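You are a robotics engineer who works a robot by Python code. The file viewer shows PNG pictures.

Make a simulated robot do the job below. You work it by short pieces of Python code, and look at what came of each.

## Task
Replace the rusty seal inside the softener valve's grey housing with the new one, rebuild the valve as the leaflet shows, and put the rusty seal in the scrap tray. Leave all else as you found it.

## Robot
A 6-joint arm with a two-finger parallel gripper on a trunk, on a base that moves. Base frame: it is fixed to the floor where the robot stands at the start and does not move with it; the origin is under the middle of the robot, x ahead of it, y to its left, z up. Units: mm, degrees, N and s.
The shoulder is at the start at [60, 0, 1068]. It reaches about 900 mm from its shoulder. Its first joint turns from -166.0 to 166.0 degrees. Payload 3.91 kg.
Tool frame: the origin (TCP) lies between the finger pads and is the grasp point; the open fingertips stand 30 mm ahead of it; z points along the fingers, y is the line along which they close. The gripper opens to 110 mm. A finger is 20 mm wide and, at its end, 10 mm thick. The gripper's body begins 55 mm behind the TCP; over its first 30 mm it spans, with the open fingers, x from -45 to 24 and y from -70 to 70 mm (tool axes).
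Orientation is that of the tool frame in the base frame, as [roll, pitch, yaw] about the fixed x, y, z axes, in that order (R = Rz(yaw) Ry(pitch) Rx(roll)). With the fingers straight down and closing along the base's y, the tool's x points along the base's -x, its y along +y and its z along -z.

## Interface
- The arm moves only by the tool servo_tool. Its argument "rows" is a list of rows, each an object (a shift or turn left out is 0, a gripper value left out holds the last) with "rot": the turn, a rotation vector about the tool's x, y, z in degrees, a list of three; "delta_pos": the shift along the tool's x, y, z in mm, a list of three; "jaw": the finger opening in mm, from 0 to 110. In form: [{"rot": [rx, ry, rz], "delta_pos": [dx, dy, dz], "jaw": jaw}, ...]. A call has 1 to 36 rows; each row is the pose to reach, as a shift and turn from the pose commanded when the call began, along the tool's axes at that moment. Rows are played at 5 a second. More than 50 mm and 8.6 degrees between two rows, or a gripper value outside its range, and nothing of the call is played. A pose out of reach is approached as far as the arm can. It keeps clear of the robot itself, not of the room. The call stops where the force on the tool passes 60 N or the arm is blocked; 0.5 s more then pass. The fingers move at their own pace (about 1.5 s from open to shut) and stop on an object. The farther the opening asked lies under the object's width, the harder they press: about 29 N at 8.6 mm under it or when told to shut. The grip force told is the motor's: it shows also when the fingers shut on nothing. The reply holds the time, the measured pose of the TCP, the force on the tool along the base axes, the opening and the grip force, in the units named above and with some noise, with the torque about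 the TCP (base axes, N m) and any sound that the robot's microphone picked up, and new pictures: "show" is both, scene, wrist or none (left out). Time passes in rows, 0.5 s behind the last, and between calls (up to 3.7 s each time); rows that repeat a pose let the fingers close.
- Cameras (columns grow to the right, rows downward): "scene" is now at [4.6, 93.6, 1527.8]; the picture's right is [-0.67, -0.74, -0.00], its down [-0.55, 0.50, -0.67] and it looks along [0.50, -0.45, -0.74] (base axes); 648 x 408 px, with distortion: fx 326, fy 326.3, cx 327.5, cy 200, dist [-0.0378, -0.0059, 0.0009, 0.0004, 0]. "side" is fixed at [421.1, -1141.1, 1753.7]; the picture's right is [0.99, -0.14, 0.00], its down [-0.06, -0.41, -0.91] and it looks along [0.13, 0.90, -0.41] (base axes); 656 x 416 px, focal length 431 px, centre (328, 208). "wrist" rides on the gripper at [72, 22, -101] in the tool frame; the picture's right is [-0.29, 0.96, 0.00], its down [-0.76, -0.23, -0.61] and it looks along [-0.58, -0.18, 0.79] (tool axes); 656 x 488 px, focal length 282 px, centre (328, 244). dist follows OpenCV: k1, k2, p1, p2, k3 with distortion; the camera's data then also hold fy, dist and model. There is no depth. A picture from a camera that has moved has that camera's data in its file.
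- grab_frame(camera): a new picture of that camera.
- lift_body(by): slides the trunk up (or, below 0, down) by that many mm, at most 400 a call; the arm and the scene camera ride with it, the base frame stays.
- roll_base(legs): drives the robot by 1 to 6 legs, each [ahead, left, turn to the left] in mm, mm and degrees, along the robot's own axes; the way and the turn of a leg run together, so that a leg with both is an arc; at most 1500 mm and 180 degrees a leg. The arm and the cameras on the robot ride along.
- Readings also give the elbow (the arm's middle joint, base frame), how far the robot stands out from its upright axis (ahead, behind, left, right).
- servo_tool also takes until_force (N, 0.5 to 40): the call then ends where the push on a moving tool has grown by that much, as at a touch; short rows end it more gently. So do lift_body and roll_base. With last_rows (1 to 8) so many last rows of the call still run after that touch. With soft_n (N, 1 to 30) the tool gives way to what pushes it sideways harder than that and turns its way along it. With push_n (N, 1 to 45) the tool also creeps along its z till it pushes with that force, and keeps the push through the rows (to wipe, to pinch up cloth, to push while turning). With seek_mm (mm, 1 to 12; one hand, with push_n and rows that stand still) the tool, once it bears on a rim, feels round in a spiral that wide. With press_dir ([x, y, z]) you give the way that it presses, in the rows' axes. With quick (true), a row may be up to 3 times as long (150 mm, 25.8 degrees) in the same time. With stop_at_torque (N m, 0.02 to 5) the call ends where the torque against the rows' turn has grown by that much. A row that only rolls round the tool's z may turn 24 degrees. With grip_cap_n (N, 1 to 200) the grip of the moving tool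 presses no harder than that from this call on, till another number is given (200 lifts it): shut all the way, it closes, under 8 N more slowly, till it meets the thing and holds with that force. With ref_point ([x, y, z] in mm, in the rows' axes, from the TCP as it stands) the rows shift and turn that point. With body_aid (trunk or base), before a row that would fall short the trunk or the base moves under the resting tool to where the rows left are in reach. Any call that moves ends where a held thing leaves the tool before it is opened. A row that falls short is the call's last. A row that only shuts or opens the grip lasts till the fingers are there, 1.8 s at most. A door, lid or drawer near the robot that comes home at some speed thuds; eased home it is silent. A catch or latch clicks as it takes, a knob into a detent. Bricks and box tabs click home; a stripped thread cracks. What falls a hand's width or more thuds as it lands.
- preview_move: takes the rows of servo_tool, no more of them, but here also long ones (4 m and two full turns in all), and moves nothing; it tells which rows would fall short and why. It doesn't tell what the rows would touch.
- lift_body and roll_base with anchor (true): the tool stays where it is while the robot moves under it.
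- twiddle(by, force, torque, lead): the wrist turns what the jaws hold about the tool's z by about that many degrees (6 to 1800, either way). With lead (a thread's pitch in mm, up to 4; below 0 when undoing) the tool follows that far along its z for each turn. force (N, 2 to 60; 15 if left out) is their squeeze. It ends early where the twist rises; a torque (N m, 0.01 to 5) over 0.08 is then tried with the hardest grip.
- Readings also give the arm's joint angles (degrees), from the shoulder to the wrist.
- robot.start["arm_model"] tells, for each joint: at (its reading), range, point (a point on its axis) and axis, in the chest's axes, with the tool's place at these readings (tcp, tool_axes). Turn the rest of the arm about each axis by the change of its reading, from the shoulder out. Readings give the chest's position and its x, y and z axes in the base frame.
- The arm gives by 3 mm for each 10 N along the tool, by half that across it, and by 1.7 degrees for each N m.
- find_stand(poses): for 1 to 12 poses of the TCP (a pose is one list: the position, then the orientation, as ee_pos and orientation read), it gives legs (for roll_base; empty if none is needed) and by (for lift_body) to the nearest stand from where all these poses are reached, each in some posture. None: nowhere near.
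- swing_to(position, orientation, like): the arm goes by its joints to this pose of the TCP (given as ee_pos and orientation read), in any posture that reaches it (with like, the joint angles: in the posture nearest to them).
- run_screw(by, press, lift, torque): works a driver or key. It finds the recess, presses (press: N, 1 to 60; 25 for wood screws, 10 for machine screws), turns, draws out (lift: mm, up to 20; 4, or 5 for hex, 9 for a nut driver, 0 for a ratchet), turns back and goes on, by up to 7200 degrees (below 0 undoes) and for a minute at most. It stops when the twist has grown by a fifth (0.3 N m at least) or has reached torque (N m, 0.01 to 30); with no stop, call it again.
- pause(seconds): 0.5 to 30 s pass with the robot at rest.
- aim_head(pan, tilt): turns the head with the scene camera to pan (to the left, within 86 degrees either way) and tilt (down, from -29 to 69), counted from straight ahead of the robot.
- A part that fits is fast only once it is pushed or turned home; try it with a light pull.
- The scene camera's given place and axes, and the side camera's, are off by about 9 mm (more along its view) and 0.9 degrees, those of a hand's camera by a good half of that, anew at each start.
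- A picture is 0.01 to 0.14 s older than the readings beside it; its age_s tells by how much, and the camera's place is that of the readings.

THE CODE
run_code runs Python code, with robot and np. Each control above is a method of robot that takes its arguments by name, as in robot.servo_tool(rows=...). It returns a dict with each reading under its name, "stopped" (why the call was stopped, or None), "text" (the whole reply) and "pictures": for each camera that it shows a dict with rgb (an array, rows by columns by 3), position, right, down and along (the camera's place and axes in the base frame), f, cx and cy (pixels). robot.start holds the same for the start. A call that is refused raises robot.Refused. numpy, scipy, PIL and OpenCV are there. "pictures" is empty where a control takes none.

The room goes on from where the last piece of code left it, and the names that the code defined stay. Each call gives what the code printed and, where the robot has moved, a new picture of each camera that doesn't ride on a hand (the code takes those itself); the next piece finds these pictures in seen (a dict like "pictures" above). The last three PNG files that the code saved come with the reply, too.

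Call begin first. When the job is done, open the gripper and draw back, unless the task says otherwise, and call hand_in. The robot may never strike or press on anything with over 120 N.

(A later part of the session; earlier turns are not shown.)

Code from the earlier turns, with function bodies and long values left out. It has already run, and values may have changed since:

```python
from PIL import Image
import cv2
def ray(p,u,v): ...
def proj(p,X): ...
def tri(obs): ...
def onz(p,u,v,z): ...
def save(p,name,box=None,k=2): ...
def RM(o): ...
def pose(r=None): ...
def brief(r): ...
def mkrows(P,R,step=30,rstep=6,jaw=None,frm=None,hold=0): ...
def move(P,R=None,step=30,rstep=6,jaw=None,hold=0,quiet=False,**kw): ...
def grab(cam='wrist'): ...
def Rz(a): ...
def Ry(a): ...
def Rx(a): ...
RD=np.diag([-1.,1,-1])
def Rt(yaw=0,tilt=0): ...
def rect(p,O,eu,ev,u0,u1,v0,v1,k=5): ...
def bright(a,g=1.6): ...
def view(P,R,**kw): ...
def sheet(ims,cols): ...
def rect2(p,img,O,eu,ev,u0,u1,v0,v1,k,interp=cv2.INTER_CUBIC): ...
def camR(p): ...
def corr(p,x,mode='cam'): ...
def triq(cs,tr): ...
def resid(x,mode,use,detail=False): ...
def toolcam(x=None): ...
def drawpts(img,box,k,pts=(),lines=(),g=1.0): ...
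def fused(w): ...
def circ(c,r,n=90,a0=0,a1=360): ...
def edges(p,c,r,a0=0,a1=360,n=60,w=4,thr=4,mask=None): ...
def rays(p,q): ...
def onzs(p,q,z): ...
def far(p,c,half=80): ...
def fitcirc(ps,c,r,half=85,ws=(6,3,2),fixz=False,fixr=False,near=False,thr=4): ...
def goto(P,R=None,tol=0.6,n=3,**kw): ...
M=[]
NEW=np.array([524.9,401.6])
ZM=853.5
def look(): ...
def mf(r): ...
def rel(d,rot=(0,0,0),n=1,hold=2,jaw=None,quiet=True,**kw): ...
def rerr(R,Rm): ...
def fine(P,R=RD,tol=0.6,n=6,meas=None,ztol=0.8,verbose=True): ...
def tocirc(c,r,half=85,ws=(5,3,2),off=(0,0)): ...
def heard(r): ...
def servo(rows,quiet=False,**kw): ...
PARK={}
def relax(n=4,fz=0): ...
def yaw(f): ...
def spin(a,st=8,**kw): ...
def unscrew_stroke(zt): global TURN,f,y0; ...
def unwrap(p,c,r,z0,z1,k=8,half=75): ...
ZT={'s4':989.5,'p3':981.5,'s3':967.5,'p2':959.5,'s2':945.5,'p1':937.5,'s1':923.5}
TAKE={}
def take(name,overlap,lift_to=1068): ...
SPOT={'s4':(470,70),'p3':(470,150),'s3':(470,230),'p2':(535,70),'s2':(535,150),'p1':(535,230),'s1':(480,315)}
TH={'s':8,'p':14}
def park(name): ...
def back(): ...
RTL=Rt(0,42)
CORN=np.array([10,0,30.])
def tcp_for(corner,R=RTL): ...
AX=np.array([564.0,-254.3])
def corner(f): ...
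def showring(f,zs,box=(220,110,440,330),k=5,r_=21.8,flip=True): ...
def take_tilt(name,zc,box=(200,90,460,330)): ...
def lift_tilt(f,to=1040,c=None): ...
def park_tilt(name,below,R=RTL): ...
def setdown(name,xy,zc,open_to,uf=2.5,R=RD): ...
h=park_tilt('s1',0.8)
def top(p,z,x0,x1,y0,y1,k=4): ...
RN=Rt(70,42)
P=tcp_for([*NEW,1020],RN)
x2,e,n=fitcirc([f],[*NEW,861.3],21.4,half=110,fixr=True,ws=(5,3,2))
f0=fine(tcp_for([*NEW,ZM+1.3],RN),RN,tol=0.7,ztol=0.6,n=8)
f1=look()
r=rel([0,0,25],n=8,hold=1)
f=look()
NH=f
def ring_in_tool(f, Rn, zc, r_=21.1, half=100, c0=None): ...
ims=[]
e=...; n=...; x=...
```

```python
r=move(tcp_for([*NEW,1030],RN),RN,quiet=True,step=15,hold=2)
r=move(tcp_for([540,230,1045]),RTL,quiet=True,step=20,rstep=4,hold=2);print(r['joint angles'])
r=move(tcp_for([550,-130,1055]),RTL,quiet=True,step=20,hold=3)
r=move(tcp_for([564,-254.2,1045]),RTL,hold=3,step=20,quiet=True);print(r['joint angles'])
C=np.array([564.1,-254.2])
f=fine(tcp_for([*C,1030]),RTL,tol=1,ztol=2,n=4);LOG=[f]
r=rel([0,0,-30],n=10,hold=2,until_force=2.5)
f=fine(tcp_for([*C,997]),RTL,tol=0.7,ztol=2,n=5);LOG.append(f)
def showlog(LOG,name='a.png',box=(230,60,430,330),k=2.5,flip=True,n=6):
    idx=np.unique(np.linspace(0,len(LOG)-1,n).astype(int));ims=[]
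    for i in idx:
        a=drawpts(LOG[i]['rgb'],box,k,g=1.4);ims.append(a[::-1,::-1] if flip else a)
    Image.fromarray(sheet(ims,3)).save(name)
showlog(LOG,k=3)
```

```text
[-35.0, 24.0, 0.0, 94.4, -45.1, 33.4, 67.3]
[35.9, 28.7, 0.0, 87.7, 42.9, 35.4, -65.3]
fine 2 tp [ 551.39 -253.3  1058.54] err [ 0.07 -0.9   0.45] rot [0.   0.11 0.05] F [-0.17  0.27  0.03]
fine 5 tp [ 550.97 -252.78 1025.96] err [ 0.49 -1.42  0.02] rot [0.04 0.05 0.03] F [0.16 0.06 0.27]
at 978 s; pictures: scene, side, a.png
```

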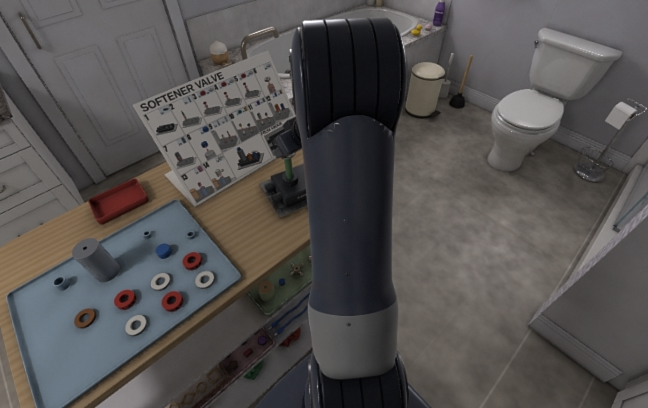

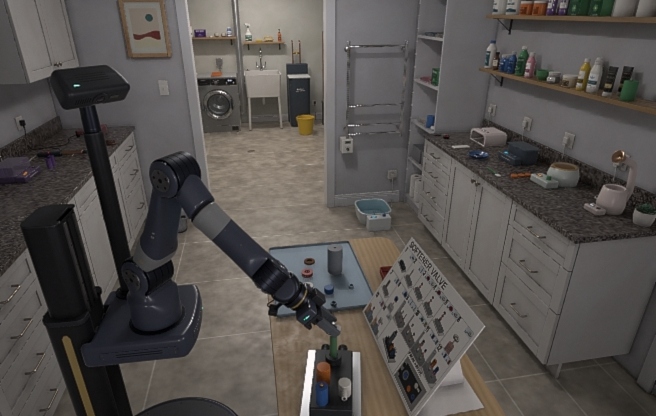

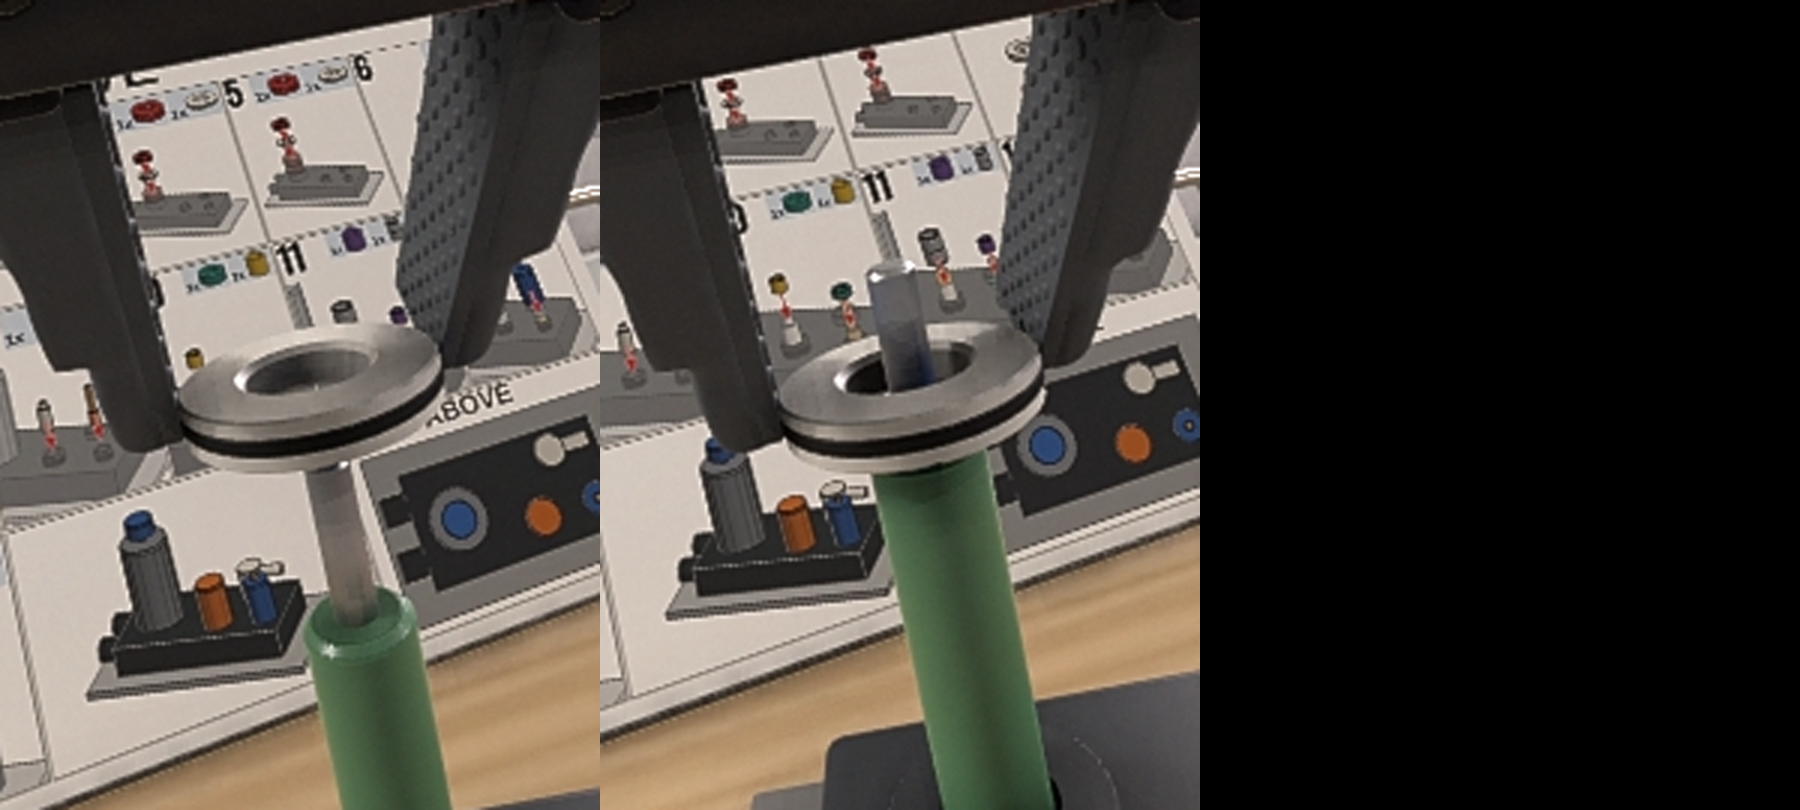

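```python
def lower(f,zend,C,pt=corner,uf=2.5,step=7):
    LOG=[]
    while True:
        z=pt(f)[2]
        e=np.clip((C-pt(f)[:2])*0.35,-0.6,0.6)+np.clip(f['F'][:2]*0.1,-0.5,0.5)
        last_=z-step<zend+2
        d=(z-zend+3) if last_ else step
        r=rel([*e,-d],n=int(np.ceil(d/(0.8 if last_ else 1.4))),hold=0,until_force=uf)
        f=look();LOG.append(f);print('  ',pt(f),f['F'],f['r']['opening'])
        if r['stopped'] or last_ or np.abs(f['F']).max()>4: break
    return f,LOG
def brief(r):
    print('t',r['time'],'pos',r['ee_pos'],'ori',r['orientation'],'F',r['wrist_force'],'T',r['wrist_torque'],'open',r['opening'],'stop',(r['stopped'] or '')[:90],heard(r),[l for l in r['text'].split('\n') if 'reach' in l])
f,LOG=lower(f,916,C)
showlog(LOG)
```

```text
[ 562.72 -252.33  990.44] [-0.42  0.16 -0.4 ] 41.4
   [ 562.85 -254.6   982.65] [ 0.02 -0.02  0.12] 41.4
   [ 563.93 -254.66  976.39] [-0.11 -0.05  0.19] 41.4
   [ 564.4  -255.02  970.31] [-0.25  0.46 -0.38] 41.4
   [ 564.08 -255.1   962.03] [-0.04  0.09 -0.33] 41.4
   [ 564.28 -252.85  955.93] [ 0.18  0.07 -0.22] 41.4
   [ 562.44 -254.34  946.93] [ 0.01 -0.27 -0.11] 41.4
   [ 564.45 -253.72  941.35] [ 0.17 -0.28 -0.15] 41.4
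   [ 563.46 -254.89  934.95] [-0.35  0.26 -0.12] 41.4
   [ 563.31 -254.18  927.15] [ 0.76 -0.9   0.3 ] 41.4
   [ 564.27 -254.28  920.23] [-0.34 -0.41 -0.25] 41.4
t 1000.9 pos [552.1, -254.9, 946.4] ori [-179.9, 42.1, -180.0] F [0.0, 0.1, -0.2] T [-0.02, 0.0, 0.0] open 41.4 stop stopped in row 7: the force on the tool changed by as much as was asked; the commanded pos [] []
   [ 564.6  -254.66  917.3 ] [-0.34  0.02  0.02] 41.4
at 1001 s; pictures: scene, side, a.png
```

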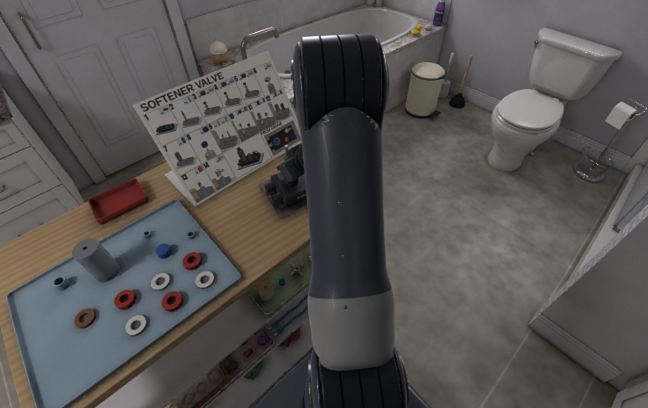

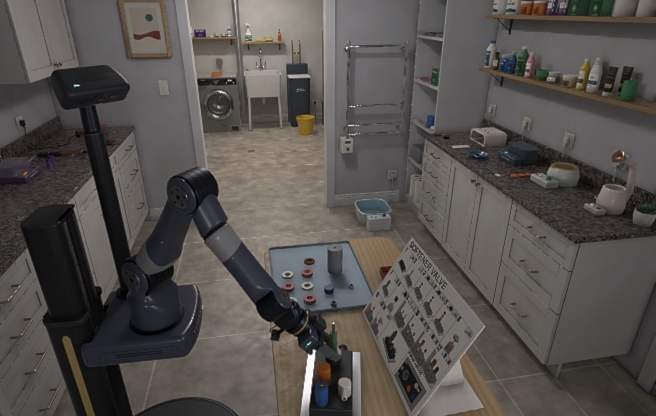

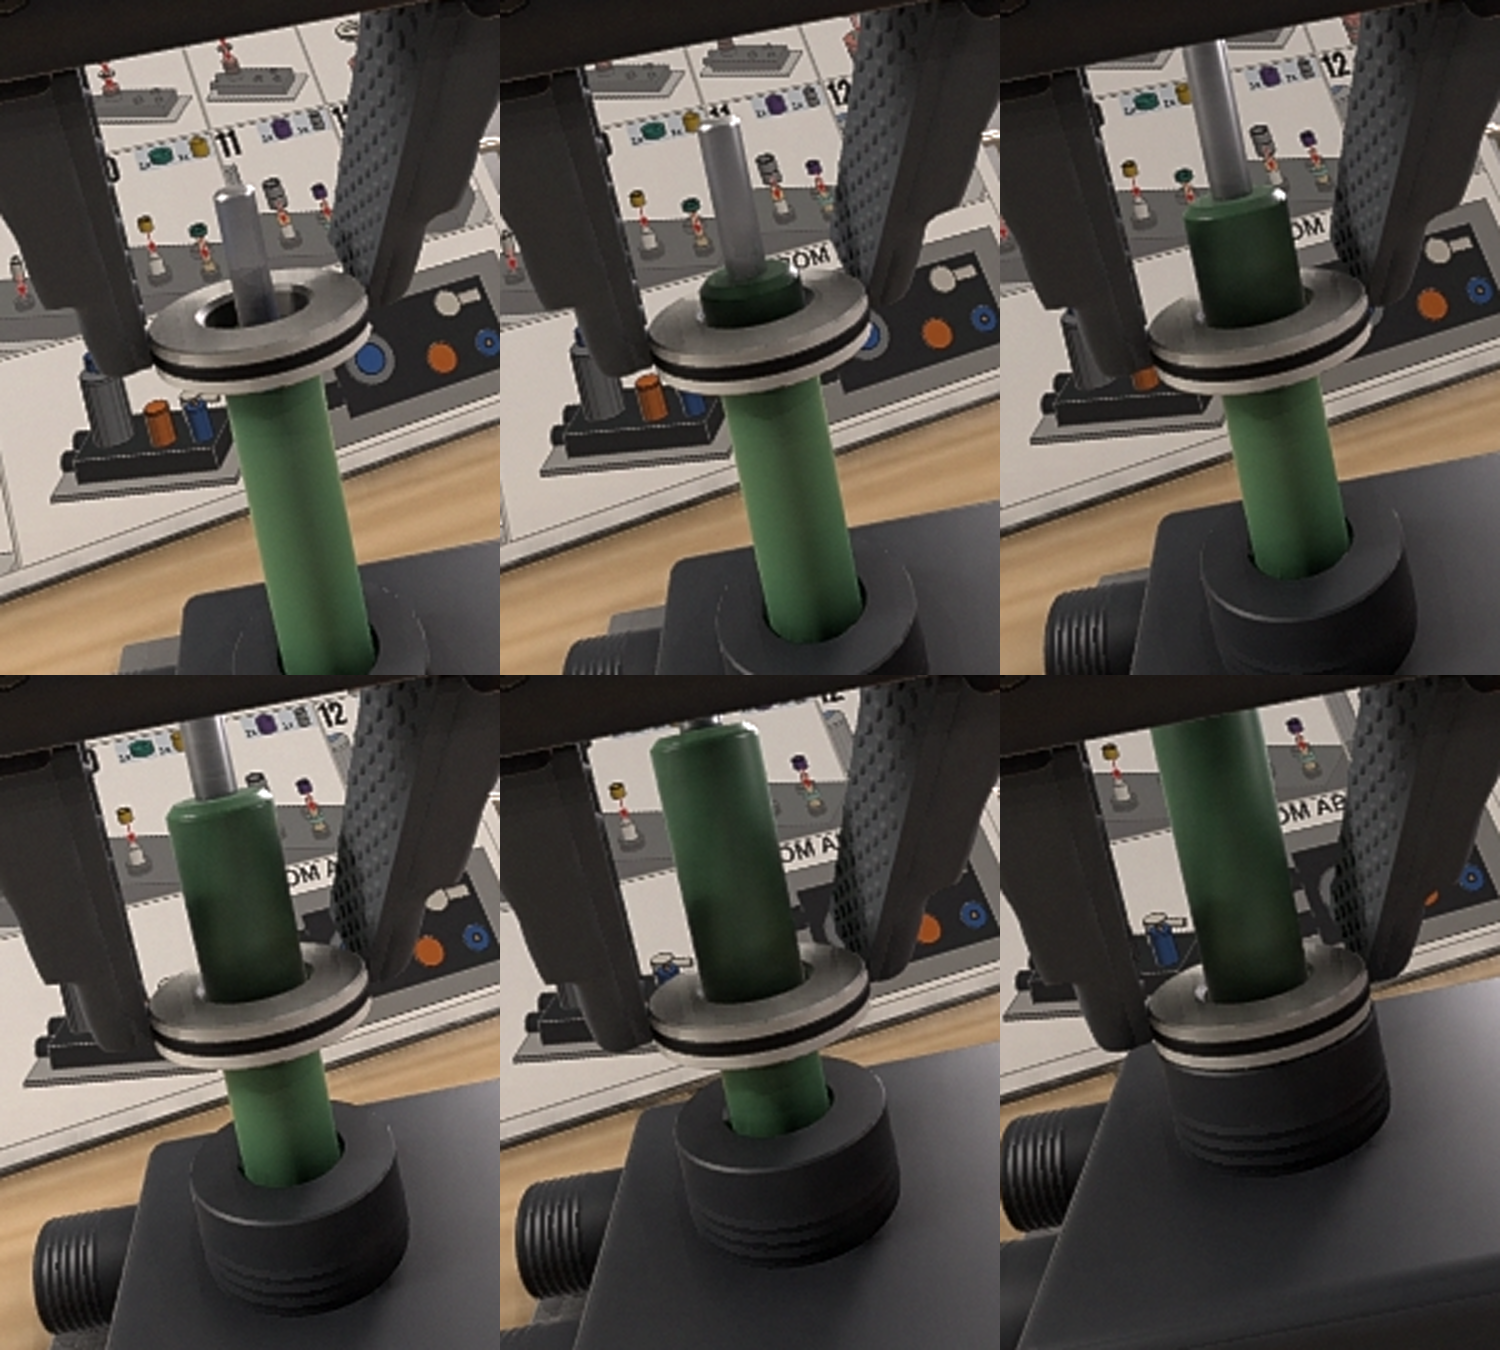

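```python
servo([{'jaw':56}]*2,quiet=True)
g0=look()
r=rel([-3,0,25],n=8,hold=1,until_force=3);g1=look()
r=rel([-3,0,100],n=10,hold=1)
r=move(tcp_for([550,-130,1055]),RTL,quiet=True,step=20,hold=1)
r=move(tcp_for([542,229,1030]),RTL,quiet=True,step=20,hold=3,jaw=58)
r=move(tcp_for([542,229,895]),RTL,quiet=True,step=12,hold=3)
f=fine(tcp_for([542,229.4,880]),RTL,tol=1,ztol=1.5,n=3)
x,e,n=fitcirc([f],[542,229.4,867.3],21.4,half=110,fixz=True,ws=(5,3,2));print(x,e,n)
Image.fromarray(sheet([showring(g0,[923.5,915.5],(200,70,460,330),2.5),showring(g1,[923.5,915.5],(200,70,460,330),2.5),np.ascontiguousarray(drawpts(f['rgb'],(200,70,460,330),2.5,lines=[proj(f,circ(x[:3],x[3]))],g=1.3)[::-1,::-1])],2)).save('a.png')
```

```text
fine 1 tp [528.72 229.78 910.43] err [ 0.63 -0.38 -1.45] rot [ 0.2  -0.13  0.02] F [-0.15 -0.12  0.06]
[543.49 229.73 867.3   21.44] 0.007706407491387068 60
at 1020 s; pictures: scene, side, a.png
```

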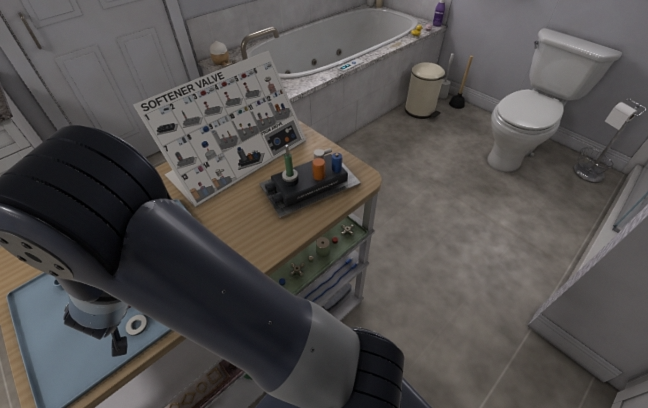

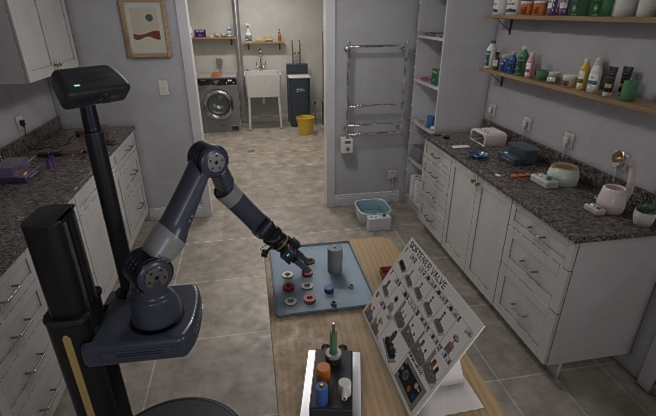

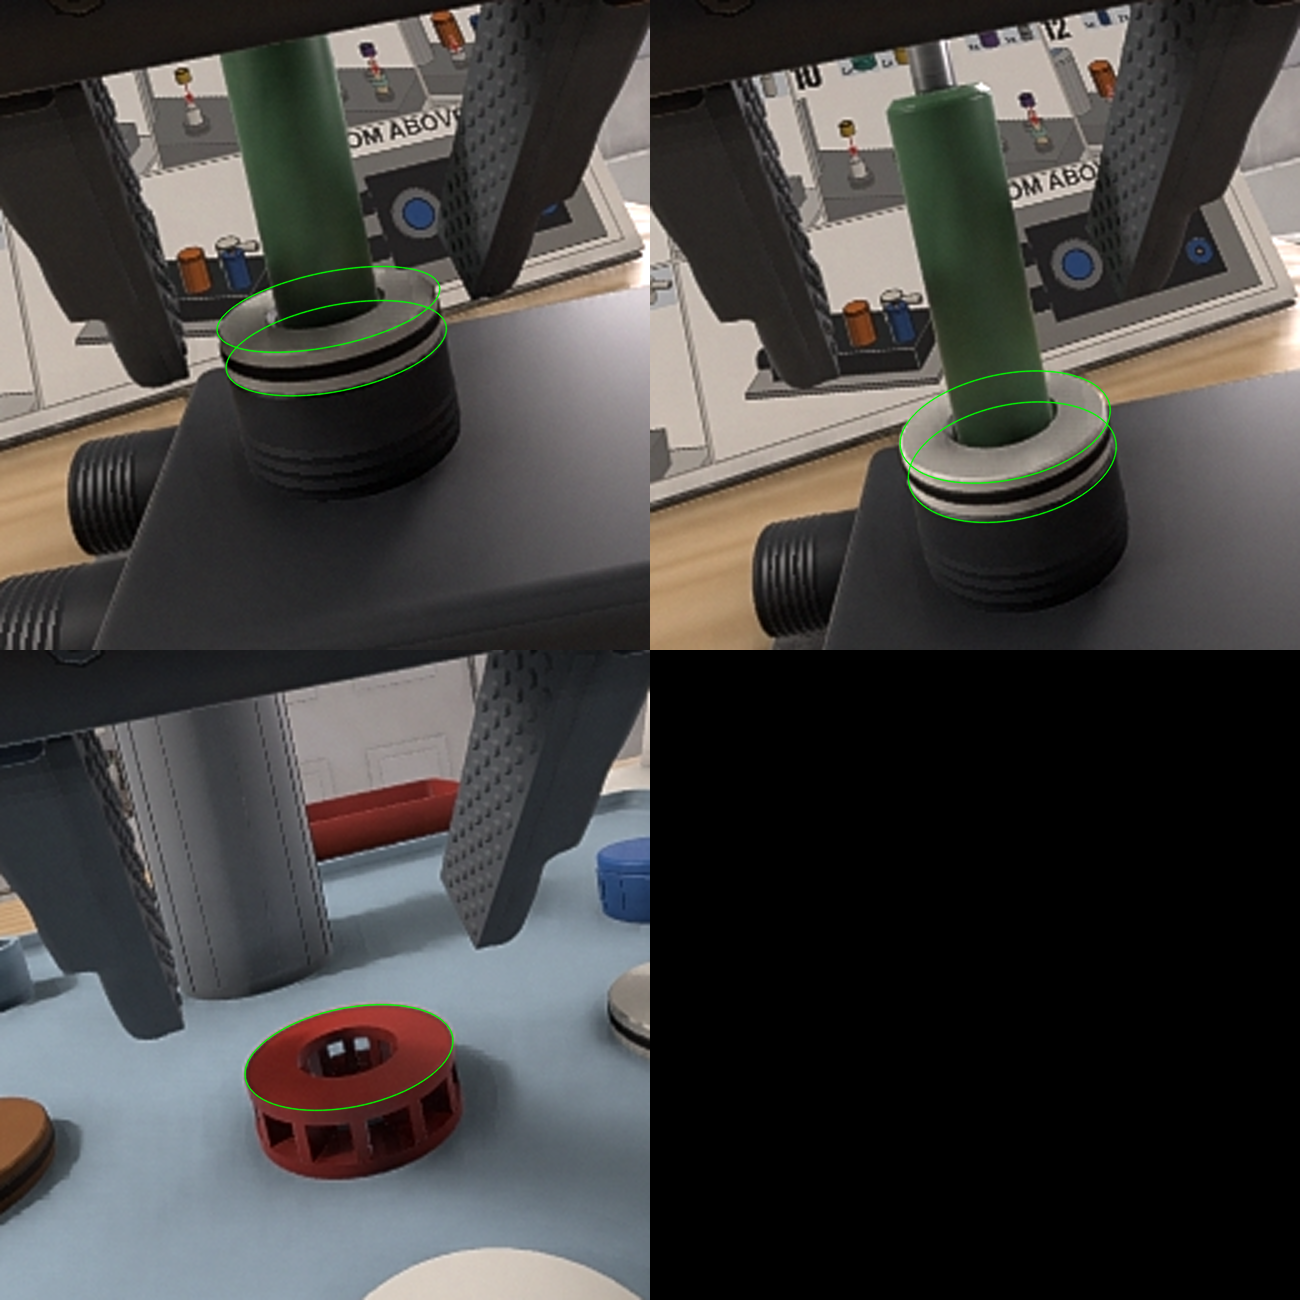

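```python
r=rel([0.5,0,-21],n=8,hold=2,until_force=2.5)
f0=fine(tcp_for([542.4,229.5,856.4]),RTL,tol=0.7,ztol=0.7,n=6);print(corner(f0))
servo([{'jaw':0}]*3,quiet=True)
f1=look();print('grip',corner(f1),f1['F'],f1['r']['opening'])
r=rel([0,0,25],n=8,hold=1)
f=look()
offs=[]
for g in (PARK['p1']['held'],f):
    q,(x,e,n)=ring_in_tool(g,RTL,11.5,r_=21.4,half=110);print(x,e,n);offs.append(x)
r=move(tcp_for([540,230,1045]),RTL,quiet=True,step=15,hold=2)
r=move(tcp_for([550,-130,1055]),RTL,quiet=True,step=20,hold=3)
C=np.array([563.7,-254.1])-np.clip(offs[1][:2]-offs[0][:2],-1.5,1.5);print(C)
r=move(tcp_for([*C,1045]),RTL,hold=3,step=20,quiet=True)
f=fine(tcp_for([*C,1032]),RTL,tol=1,ztol=2,n=4)
r=rel([0,0,-30],n=10,hold=2,until_force=2.5)
f=fine(tcp_for([*C,999]),RTL,tol=0.8,ztol=2,n=5)
f,LOG=lower(f,926.5,C)
showlog(LOG)
```

```text
fine 6 tp [527.93 228.99 886.02] err [ 1.83  0.51 -0.63] rot [0.05 0.19 0.07] F [ 0.15  0.06 -0.14]
[540.67 228.95 857.07]
grip [541.28 228.47 857.06] [-0.14  0.22 -0.16] 41.0
[ 0.92  0.03 11.41 21.4 ] 0.2389305245158333 58
[ 0.    0.59 11.57 21.4 ] 0.1687474674701015 59
[ 564.62 -254.66]
fine 1 tp [ 552.46 -254.62 1061.99] err [-0.48 -0.04 -1.01] rot [-0.13  0.15 -0.06] F [-0.36 -0.29 -0.14]
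fine 2 tp [ 552.23 -254.43 1026.76] err [-0.26 -0.23  1.22] rot [-0.11  0.13  0.08] F [ 0.   -0.17 -0.44]
   [ 563.86 -253.75  992.33] [ 0.07 -0.22  0.02] 41.0
   [ 562.89 -255.23  984.17] [ 0.07  0.08 -0.03] 41.0
   [ 563.21 -254.52  977.41] [ 0.08  0.28 -0.46] 41.0
   [ 564.7  -255.34  970.9 ] [-0.18 -0.16 -0.19] 41.0
   [ 564.53 -256.53  964.3 ] [-0.53  0.11 -0.18] 41.0
   [ 565.17 -254.02  957.32] [ 0.18 -0.03 -0.11] 41.0
   [ 566.31 -254.98  949.94] [ 0.31  0.28 -0.16] 41.0
   [ 565.33 -254.2   942.59] [-0.09  0.28  0.13] 41.0
   [ 564.27 -255.21  934.54] [-0.27  0.33 -0.09] 41.0
t 1071.9 pos [551.8, -255.9, 955.5] ori [179.9, 42.1, 179.9] F [-0.3, -0.6, 0.0] T [0.0, -0.01, -0.03] open 41.0 stop stopped in row 14: the force on the tool changed by as much as was asked; the commanded po [] []
   [ 563.97 -254.43  926.01] [ 0.05 -0.28  0.18] 41.0
at 1072 s; pictures: scene, side, a.png
```

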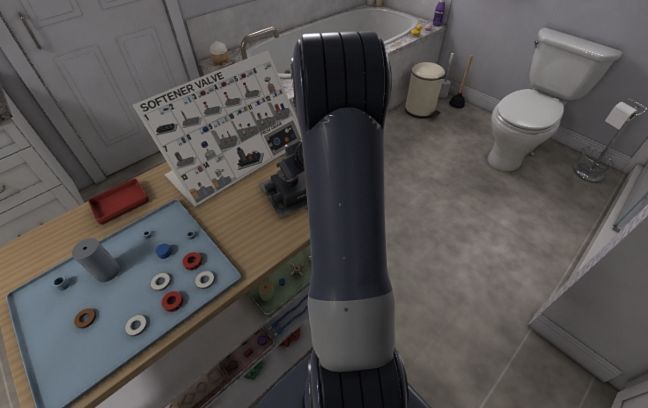

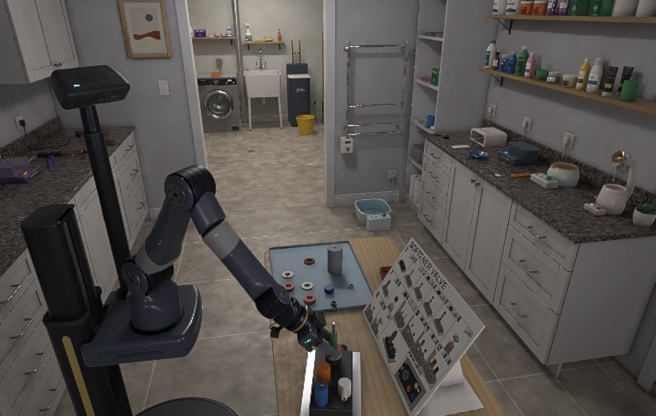

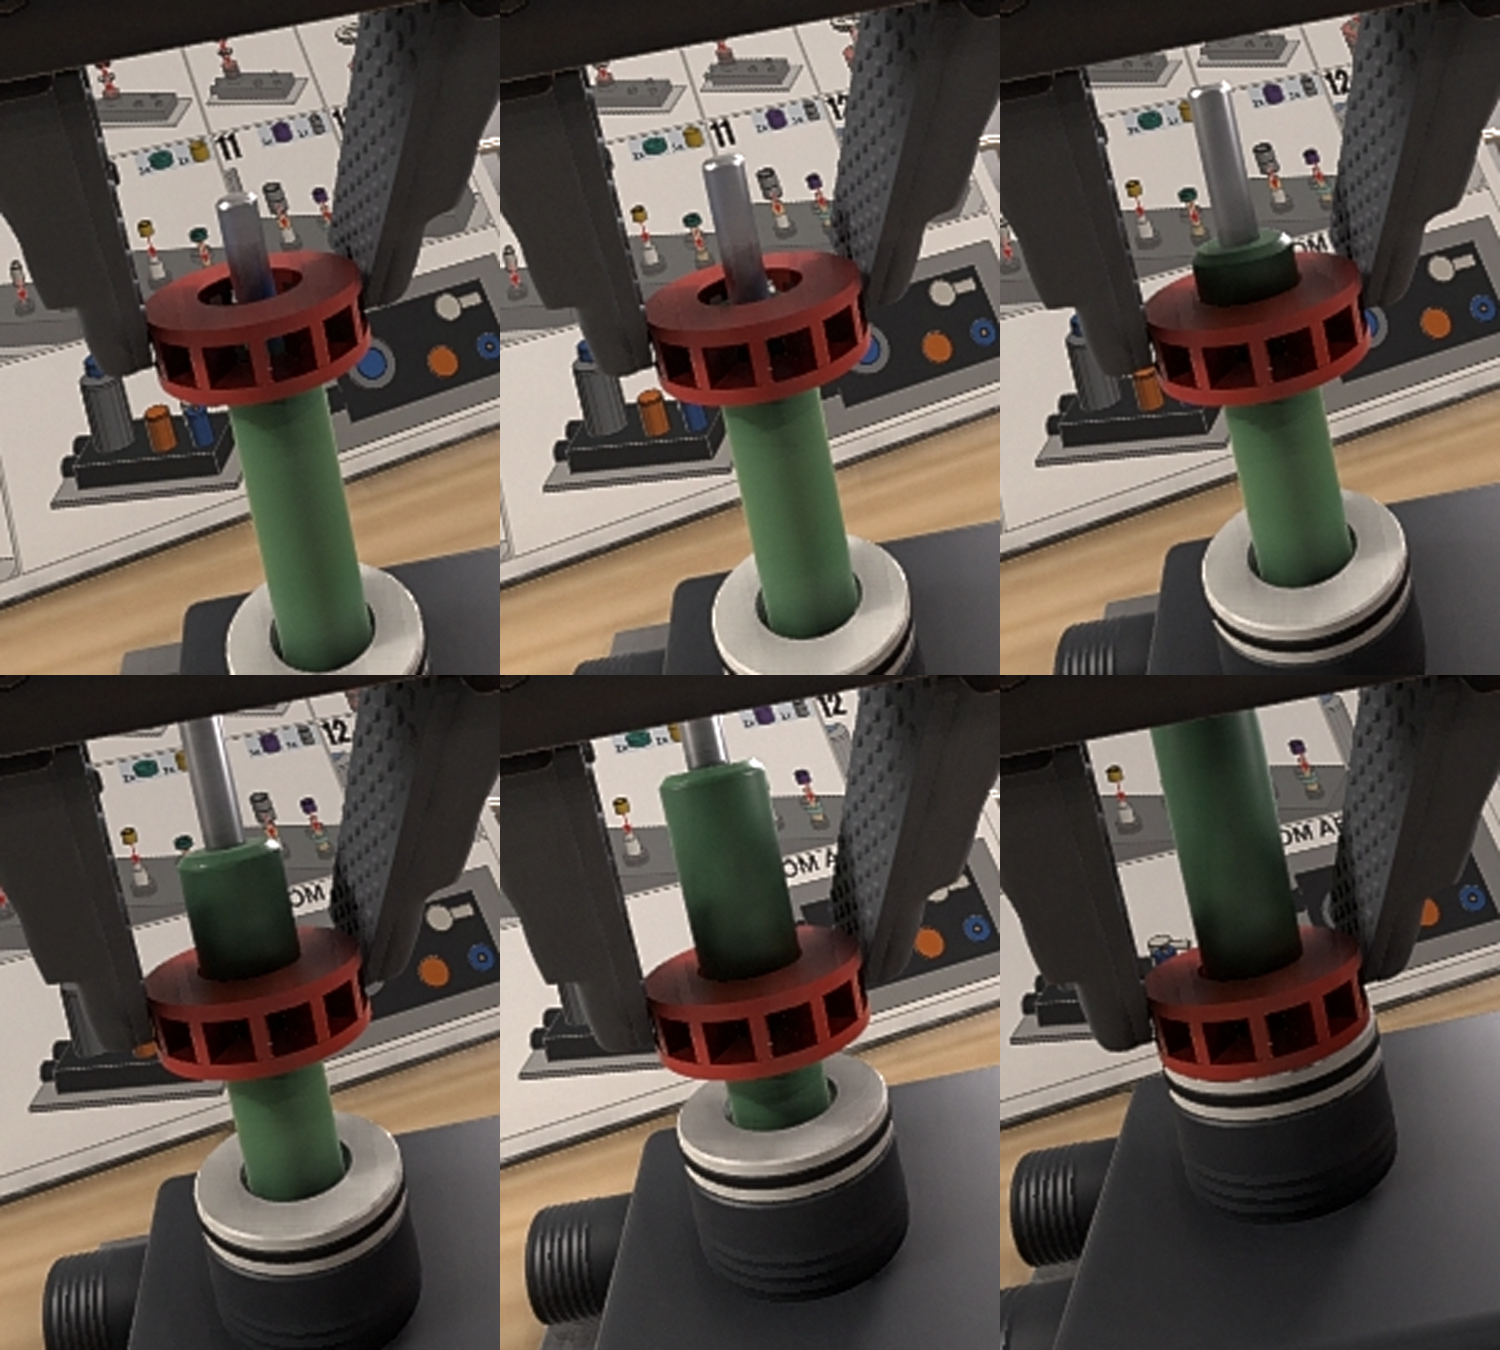

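```python
servo([{'jaw':56}]*2,quiet=True)
r=rel([-3,0,25],n=8,hold=1,until_force=3);g1=look()
Image.fromarray(showring(g1,[937.5,923.5,915.5],(200,70,460,330),3)).save('b.png')
r=rel([-3,0,95],n=10,hold=1)
r=move([545,-130,1085],RD,quiet=True,step=20,rstep=4,hold=2)
def pick(name,gap,r_=21.3,jaw=60):
    th=TH[name[0]];xy=PARK[name]['tp'][:2];zt=ZM+th-0.2
    move([*xy,985],RD,quiet=True,hold=2,jaw=jaw)
    move([*xy,915],RD,quiet=True,hold=3,step=15)
    f=look();x,e,n=fitcirc([f],[*xy,zt],r_,half=110,fixz=True,ws=(6,3,2));print('found',x,e,n)
    assert np.linalg.norm(x[:2]-xy)<4 and abs(x[3]-r_)<1
    z=ZM+gap+30
    d=np.array([*x[:2],z+2])-f['tp'];r=rel(d,n=8,hold=2,until_force=3)
    mm=tocirc(x[:3],r_,half=110,ws=(4,2))
    f0=fine([*x[:2],z],meas=mm,tol=0.7,ztol=0.7,n=6)
    servo([{'jaw':0}]*3,quiet=True)
    f1=look();x,e,n=fitcirc([f1],mm.x[:3],r_,half=60,fixz=True,fixr=True,ws=(4,2))
    off=x[:2]-f1['tp'][:2];off[1]=0
    print('grip',f1['tp'],f1['F'],f1['r']['opening'],'off',x[:2]-f1['tp'][:2])
    assert 39<f1['r']['opening']<43
    rel([0,0,40],n=6,hold=0)
    return dict(off=off,below=f1['tp'][2]-ZM,f=f1)
tp=lambda f:f['tp']
def put(name,h):
    C=AX-np.clip(h['off'],-1.5,1.5);b=h['below']
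    move([530,60,1020],RD,quiet=True)
    move([555,-130,1080],RD,quiet=True,hold=1)
    move([*C,1075],RD,quiet=True,hold=3,step=20)
    f=fine([*C,1030+b],tol=1.2,ztol=2,n=3)
    r=rel([0,0,-31],n=10,hold=2,until_force=2.5)
    assert not r['stopped']
    f=fine([*C,996+b],tol=0.8,ztol=2,n=5)
    zend=ZT[name]-TH[name[0]]+b
    f,LOG=lower(f,zend,C,pt=tp)
    print(name,'expected',zend,'got',f['tp'][2])
    if abs(f['tp'][2]-zend)<1.8:
        servo([{'jaw':58}]*2,quiet=True)
        rel([0,0,20],n=5,hold=1,until_force=3);LOG.append(look())
        showlog(LOG,box=(240,90,440,310),flip=False)
        rel([0,0,1075-pose()[0][2]],n=8,hold=1)
        move([545,-130,1080],RD,quiet=True,hold=1)
        return True
    showlog(LOG,box=(240,90,440,310),flip=False);return False
h=pick('s2',2.5);print(put('s2',h))
```

```text
found [533.71 149.88 861.3   21.37] 0.12521221951708128 59
fine 3 tp [535.38 150.7  885.74] err [-0.35 -0.17  0.26] rot [ 0.13  0.01 -0.12] F [-0.12  0.15  0.42]
grip [534.89 151.73 886.33] [0.03 0.25 0.07] 40.9 off [-0.14  0.09]
fine 2 tp [ 564.46 -254.54 1063.24] err [-0.32  0.24 -0.41] rot [-0.04  0.07  0.07] F [-0.09 -0.27 -0.01]
fine 1 tp [ 564.39 -254.55 1028.58] err [-0.25  0.25  0.25] rot [-0.04  0.06  0.09] F [ 0.01  0.14 -0.25]
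   [ 564.2  -253.47 1023.04] [-0.44 -0.22  0.07] 40.9
   [ 564.14 -252.66 1016.72] [-0.21  0.33  0.25] 40.9
   [ 564.11 -253.83 1010.13] [-0.16 -0.17 -0.06] 40.9
   [ 563.77 -254.03 1003.6 ] [-0.21  0.32  0.35] 40.9
   [ 563.44 -254.03  995.32] [ 0.09 -0.2   0.19] 40.9
   [ 564.62 -253.67  987.4 ] [ 0.06  0.13 -0.19] 40.9
   [ 563.94 -255.29  981.91] [ 0.08  0.26 -0.1 ] 40.9
   [ 564.26 -254.52  973.83] [ 0.   -0.25 -0.09] 40.9
t 1127.6 pos [564.8, -254.4, 969.3] ori [179.9, 0.0, 179.9] F [0.0, -0.4, 1.0] T [0.04, 0.0, -0.01] open 40.9 stop stopped in row 9: the force on the tool changed by as much as was asked; the commanded pos [] []
   [ 565.18 -254.14  969.41] [ 0.29  0.28 -0.13] 40.9
s2 expected 970.327429475369 got 969.4079065965936
True
at 1134 s; pictures: scene, side, b.png, a.png
```

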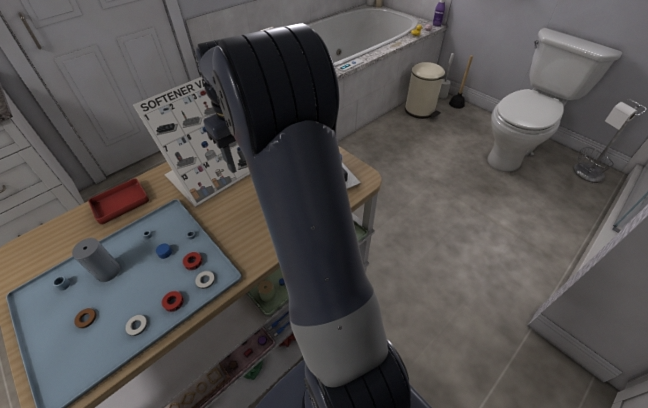

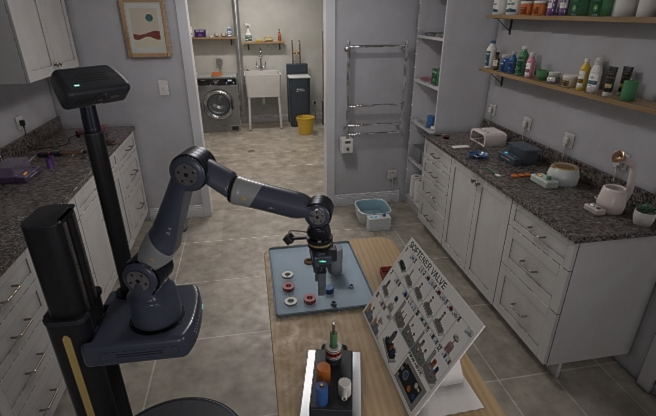

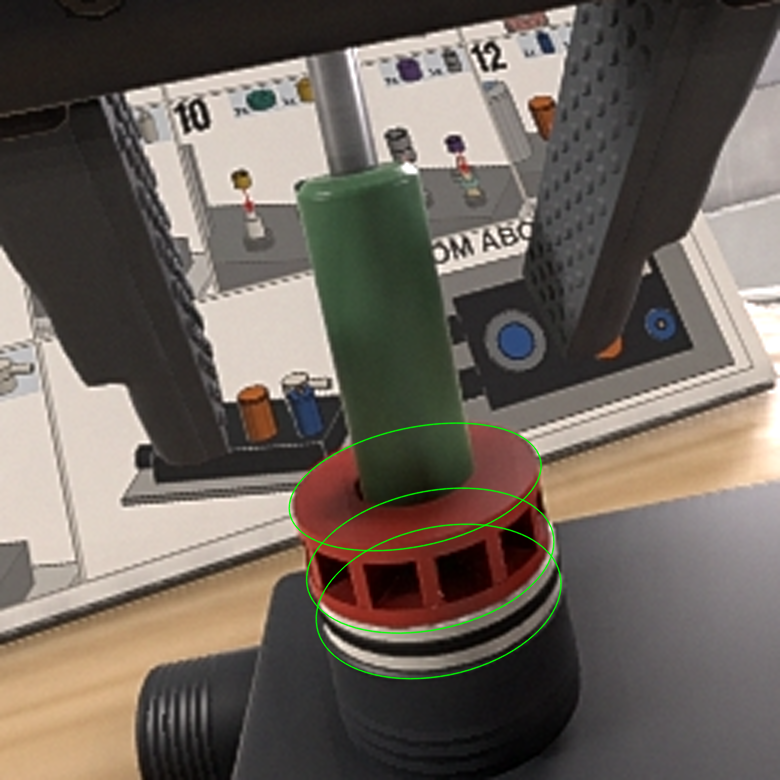

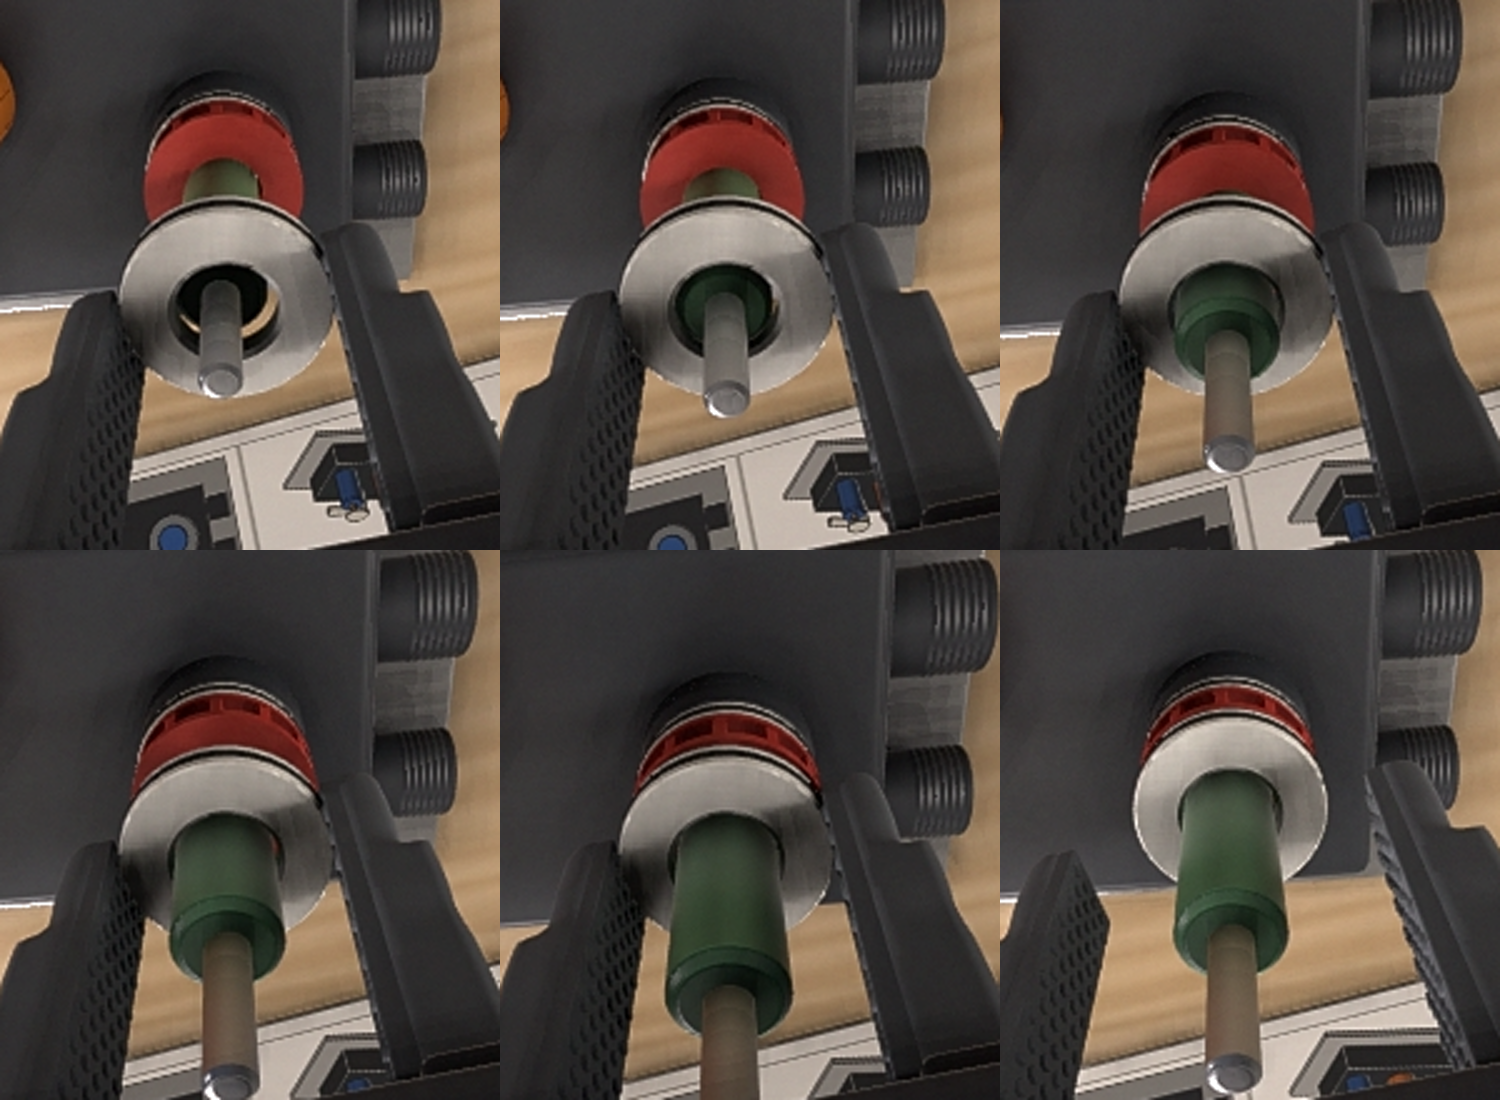

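```python
h=pick('p2',3.5);ok=put('p2',h);print(ok)
import shutil;shutil.copy('a.png','b.png')
if ok:
    h=pick('s3',2.2);ok=put('s3',h);print(ok)
```

```text
found [535.65  68.54 867.3   21.52] 0.009930100401041031 60
fine 1 tp [534.78  68.72 887.5 ] err [ 0.09 -0.3  -0.5 ] rot [-0.08  0.14  0.13] F [-0.28 -0.06 -0.26]
grip [534.11  69.05 888.12] [-0.71  0.54  2.11] 40.9 off [0.32 0.26]
fine 3 tp [ 563.74 -254.71 1063.84] err [-0.06  0.41  0.79] rot [-0.1  -0.04  0.04] F [ 0.3  -0.13 -0.12]
fine 0 tp [ 563.94 -253.73 1031.74] err [-0.25 -0.57 -1.11] rot [-0.06 -0.    0.02] F [-0.14  0.28 -0.34]
   [ 563.6  -253.39 1025.12] [-0.33 -0.67  0.03] 40.9
   [ 563.99 -254.07 1018.07] [ 0.26  0.22 -0.02] 40.9
   [ 562.22 -253.13 1011.64] [ 0.29 -0.18 -0.58] 40.9
   [ 563.28 -253.97 1004.65] [-0.11 -0.5  -0.17] 40.9
   [ 563.69 -255.09  998.38] [-0.16 -0.01 -0.47] 40.9
   [ 562.07 -254.44  990.34] [ 0.22  0.29 -0.33] 40.9
   [ 563.84 -254.38  983.43] [-0.1  -0.3   0.24] 40.9
t 1175.3 pos [565.2, -254.6, 980.8] ori [179.9, -0.1, -180.0] F [-0.9, 0.1, -0.1] T [-0.01, 0.0, -0.01] open 40.9 stop stopped in row 6: the force on the tool changed by as much as was asked; the commanded pos [] []
   [ 564.8  -255.06  980.87] [-0.02  0.74 -0.13] 40.9
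p2 expected 980.1244401826515 got 980.8694026054472
True
found [469.81 233.77 861.3   21.51] 0.005597945550050554 60
fine 1 tp [469.89 232.01 885.41] err [-0.17  0.4   0.29] rot [-0.21  0.    0.09] F [-0.17 -0.14 -0.11]
grip [470.12 232.12 886.12] [-0.21 -0.53 -0.04] 40.7 off [0.06 0.38]
fine 1 tp [ 563.92 -254.2  1063.42] err [ 0.02 -0.1  -0.8 ] rot [-0.11  0.31  0.06] F [ 0.53  0.02 -0.11]
fine 3 tp [ 563.99 -253.92 1027.84] err [-0.06 -0.38  0.78] rot [-0.19 -0.16 -0.22] F [ 0.27 -0.28  0.08]
   [ 564.23 -254.13 1020.67] [ 0.04 -0.32 -0.08] 40.7
   [ 563.07 -253.11 1013.85] [-0.37 -0.23  0.1 ] 40.7
   [ 564.74 -254.46 1006.61] [ 0.11 -0.09 -0.27] 40.7
   [ 564.27 -254.57  998.85] [ 0.08 -0.06 -0.38] 40.7
t 1222.2 pos [564.7, -254.0, 992.5] ori [-179.9, 0.0, 179.9] F [0.0, -0.2, -0.5] T [0.0, 0.02, -0.02] open 40.7 stop stopped in row 13: the force on the tool changed by as much as was asked; the commanded po [] []
   [ 565.05 -254.27  991.95] [-0.57  0.2  -0.19] 40.7
s3 expected 992.1223713007348 got 991.9468475055513
True
at 1229 s; pictures: scene, side, b.png, a.png
```

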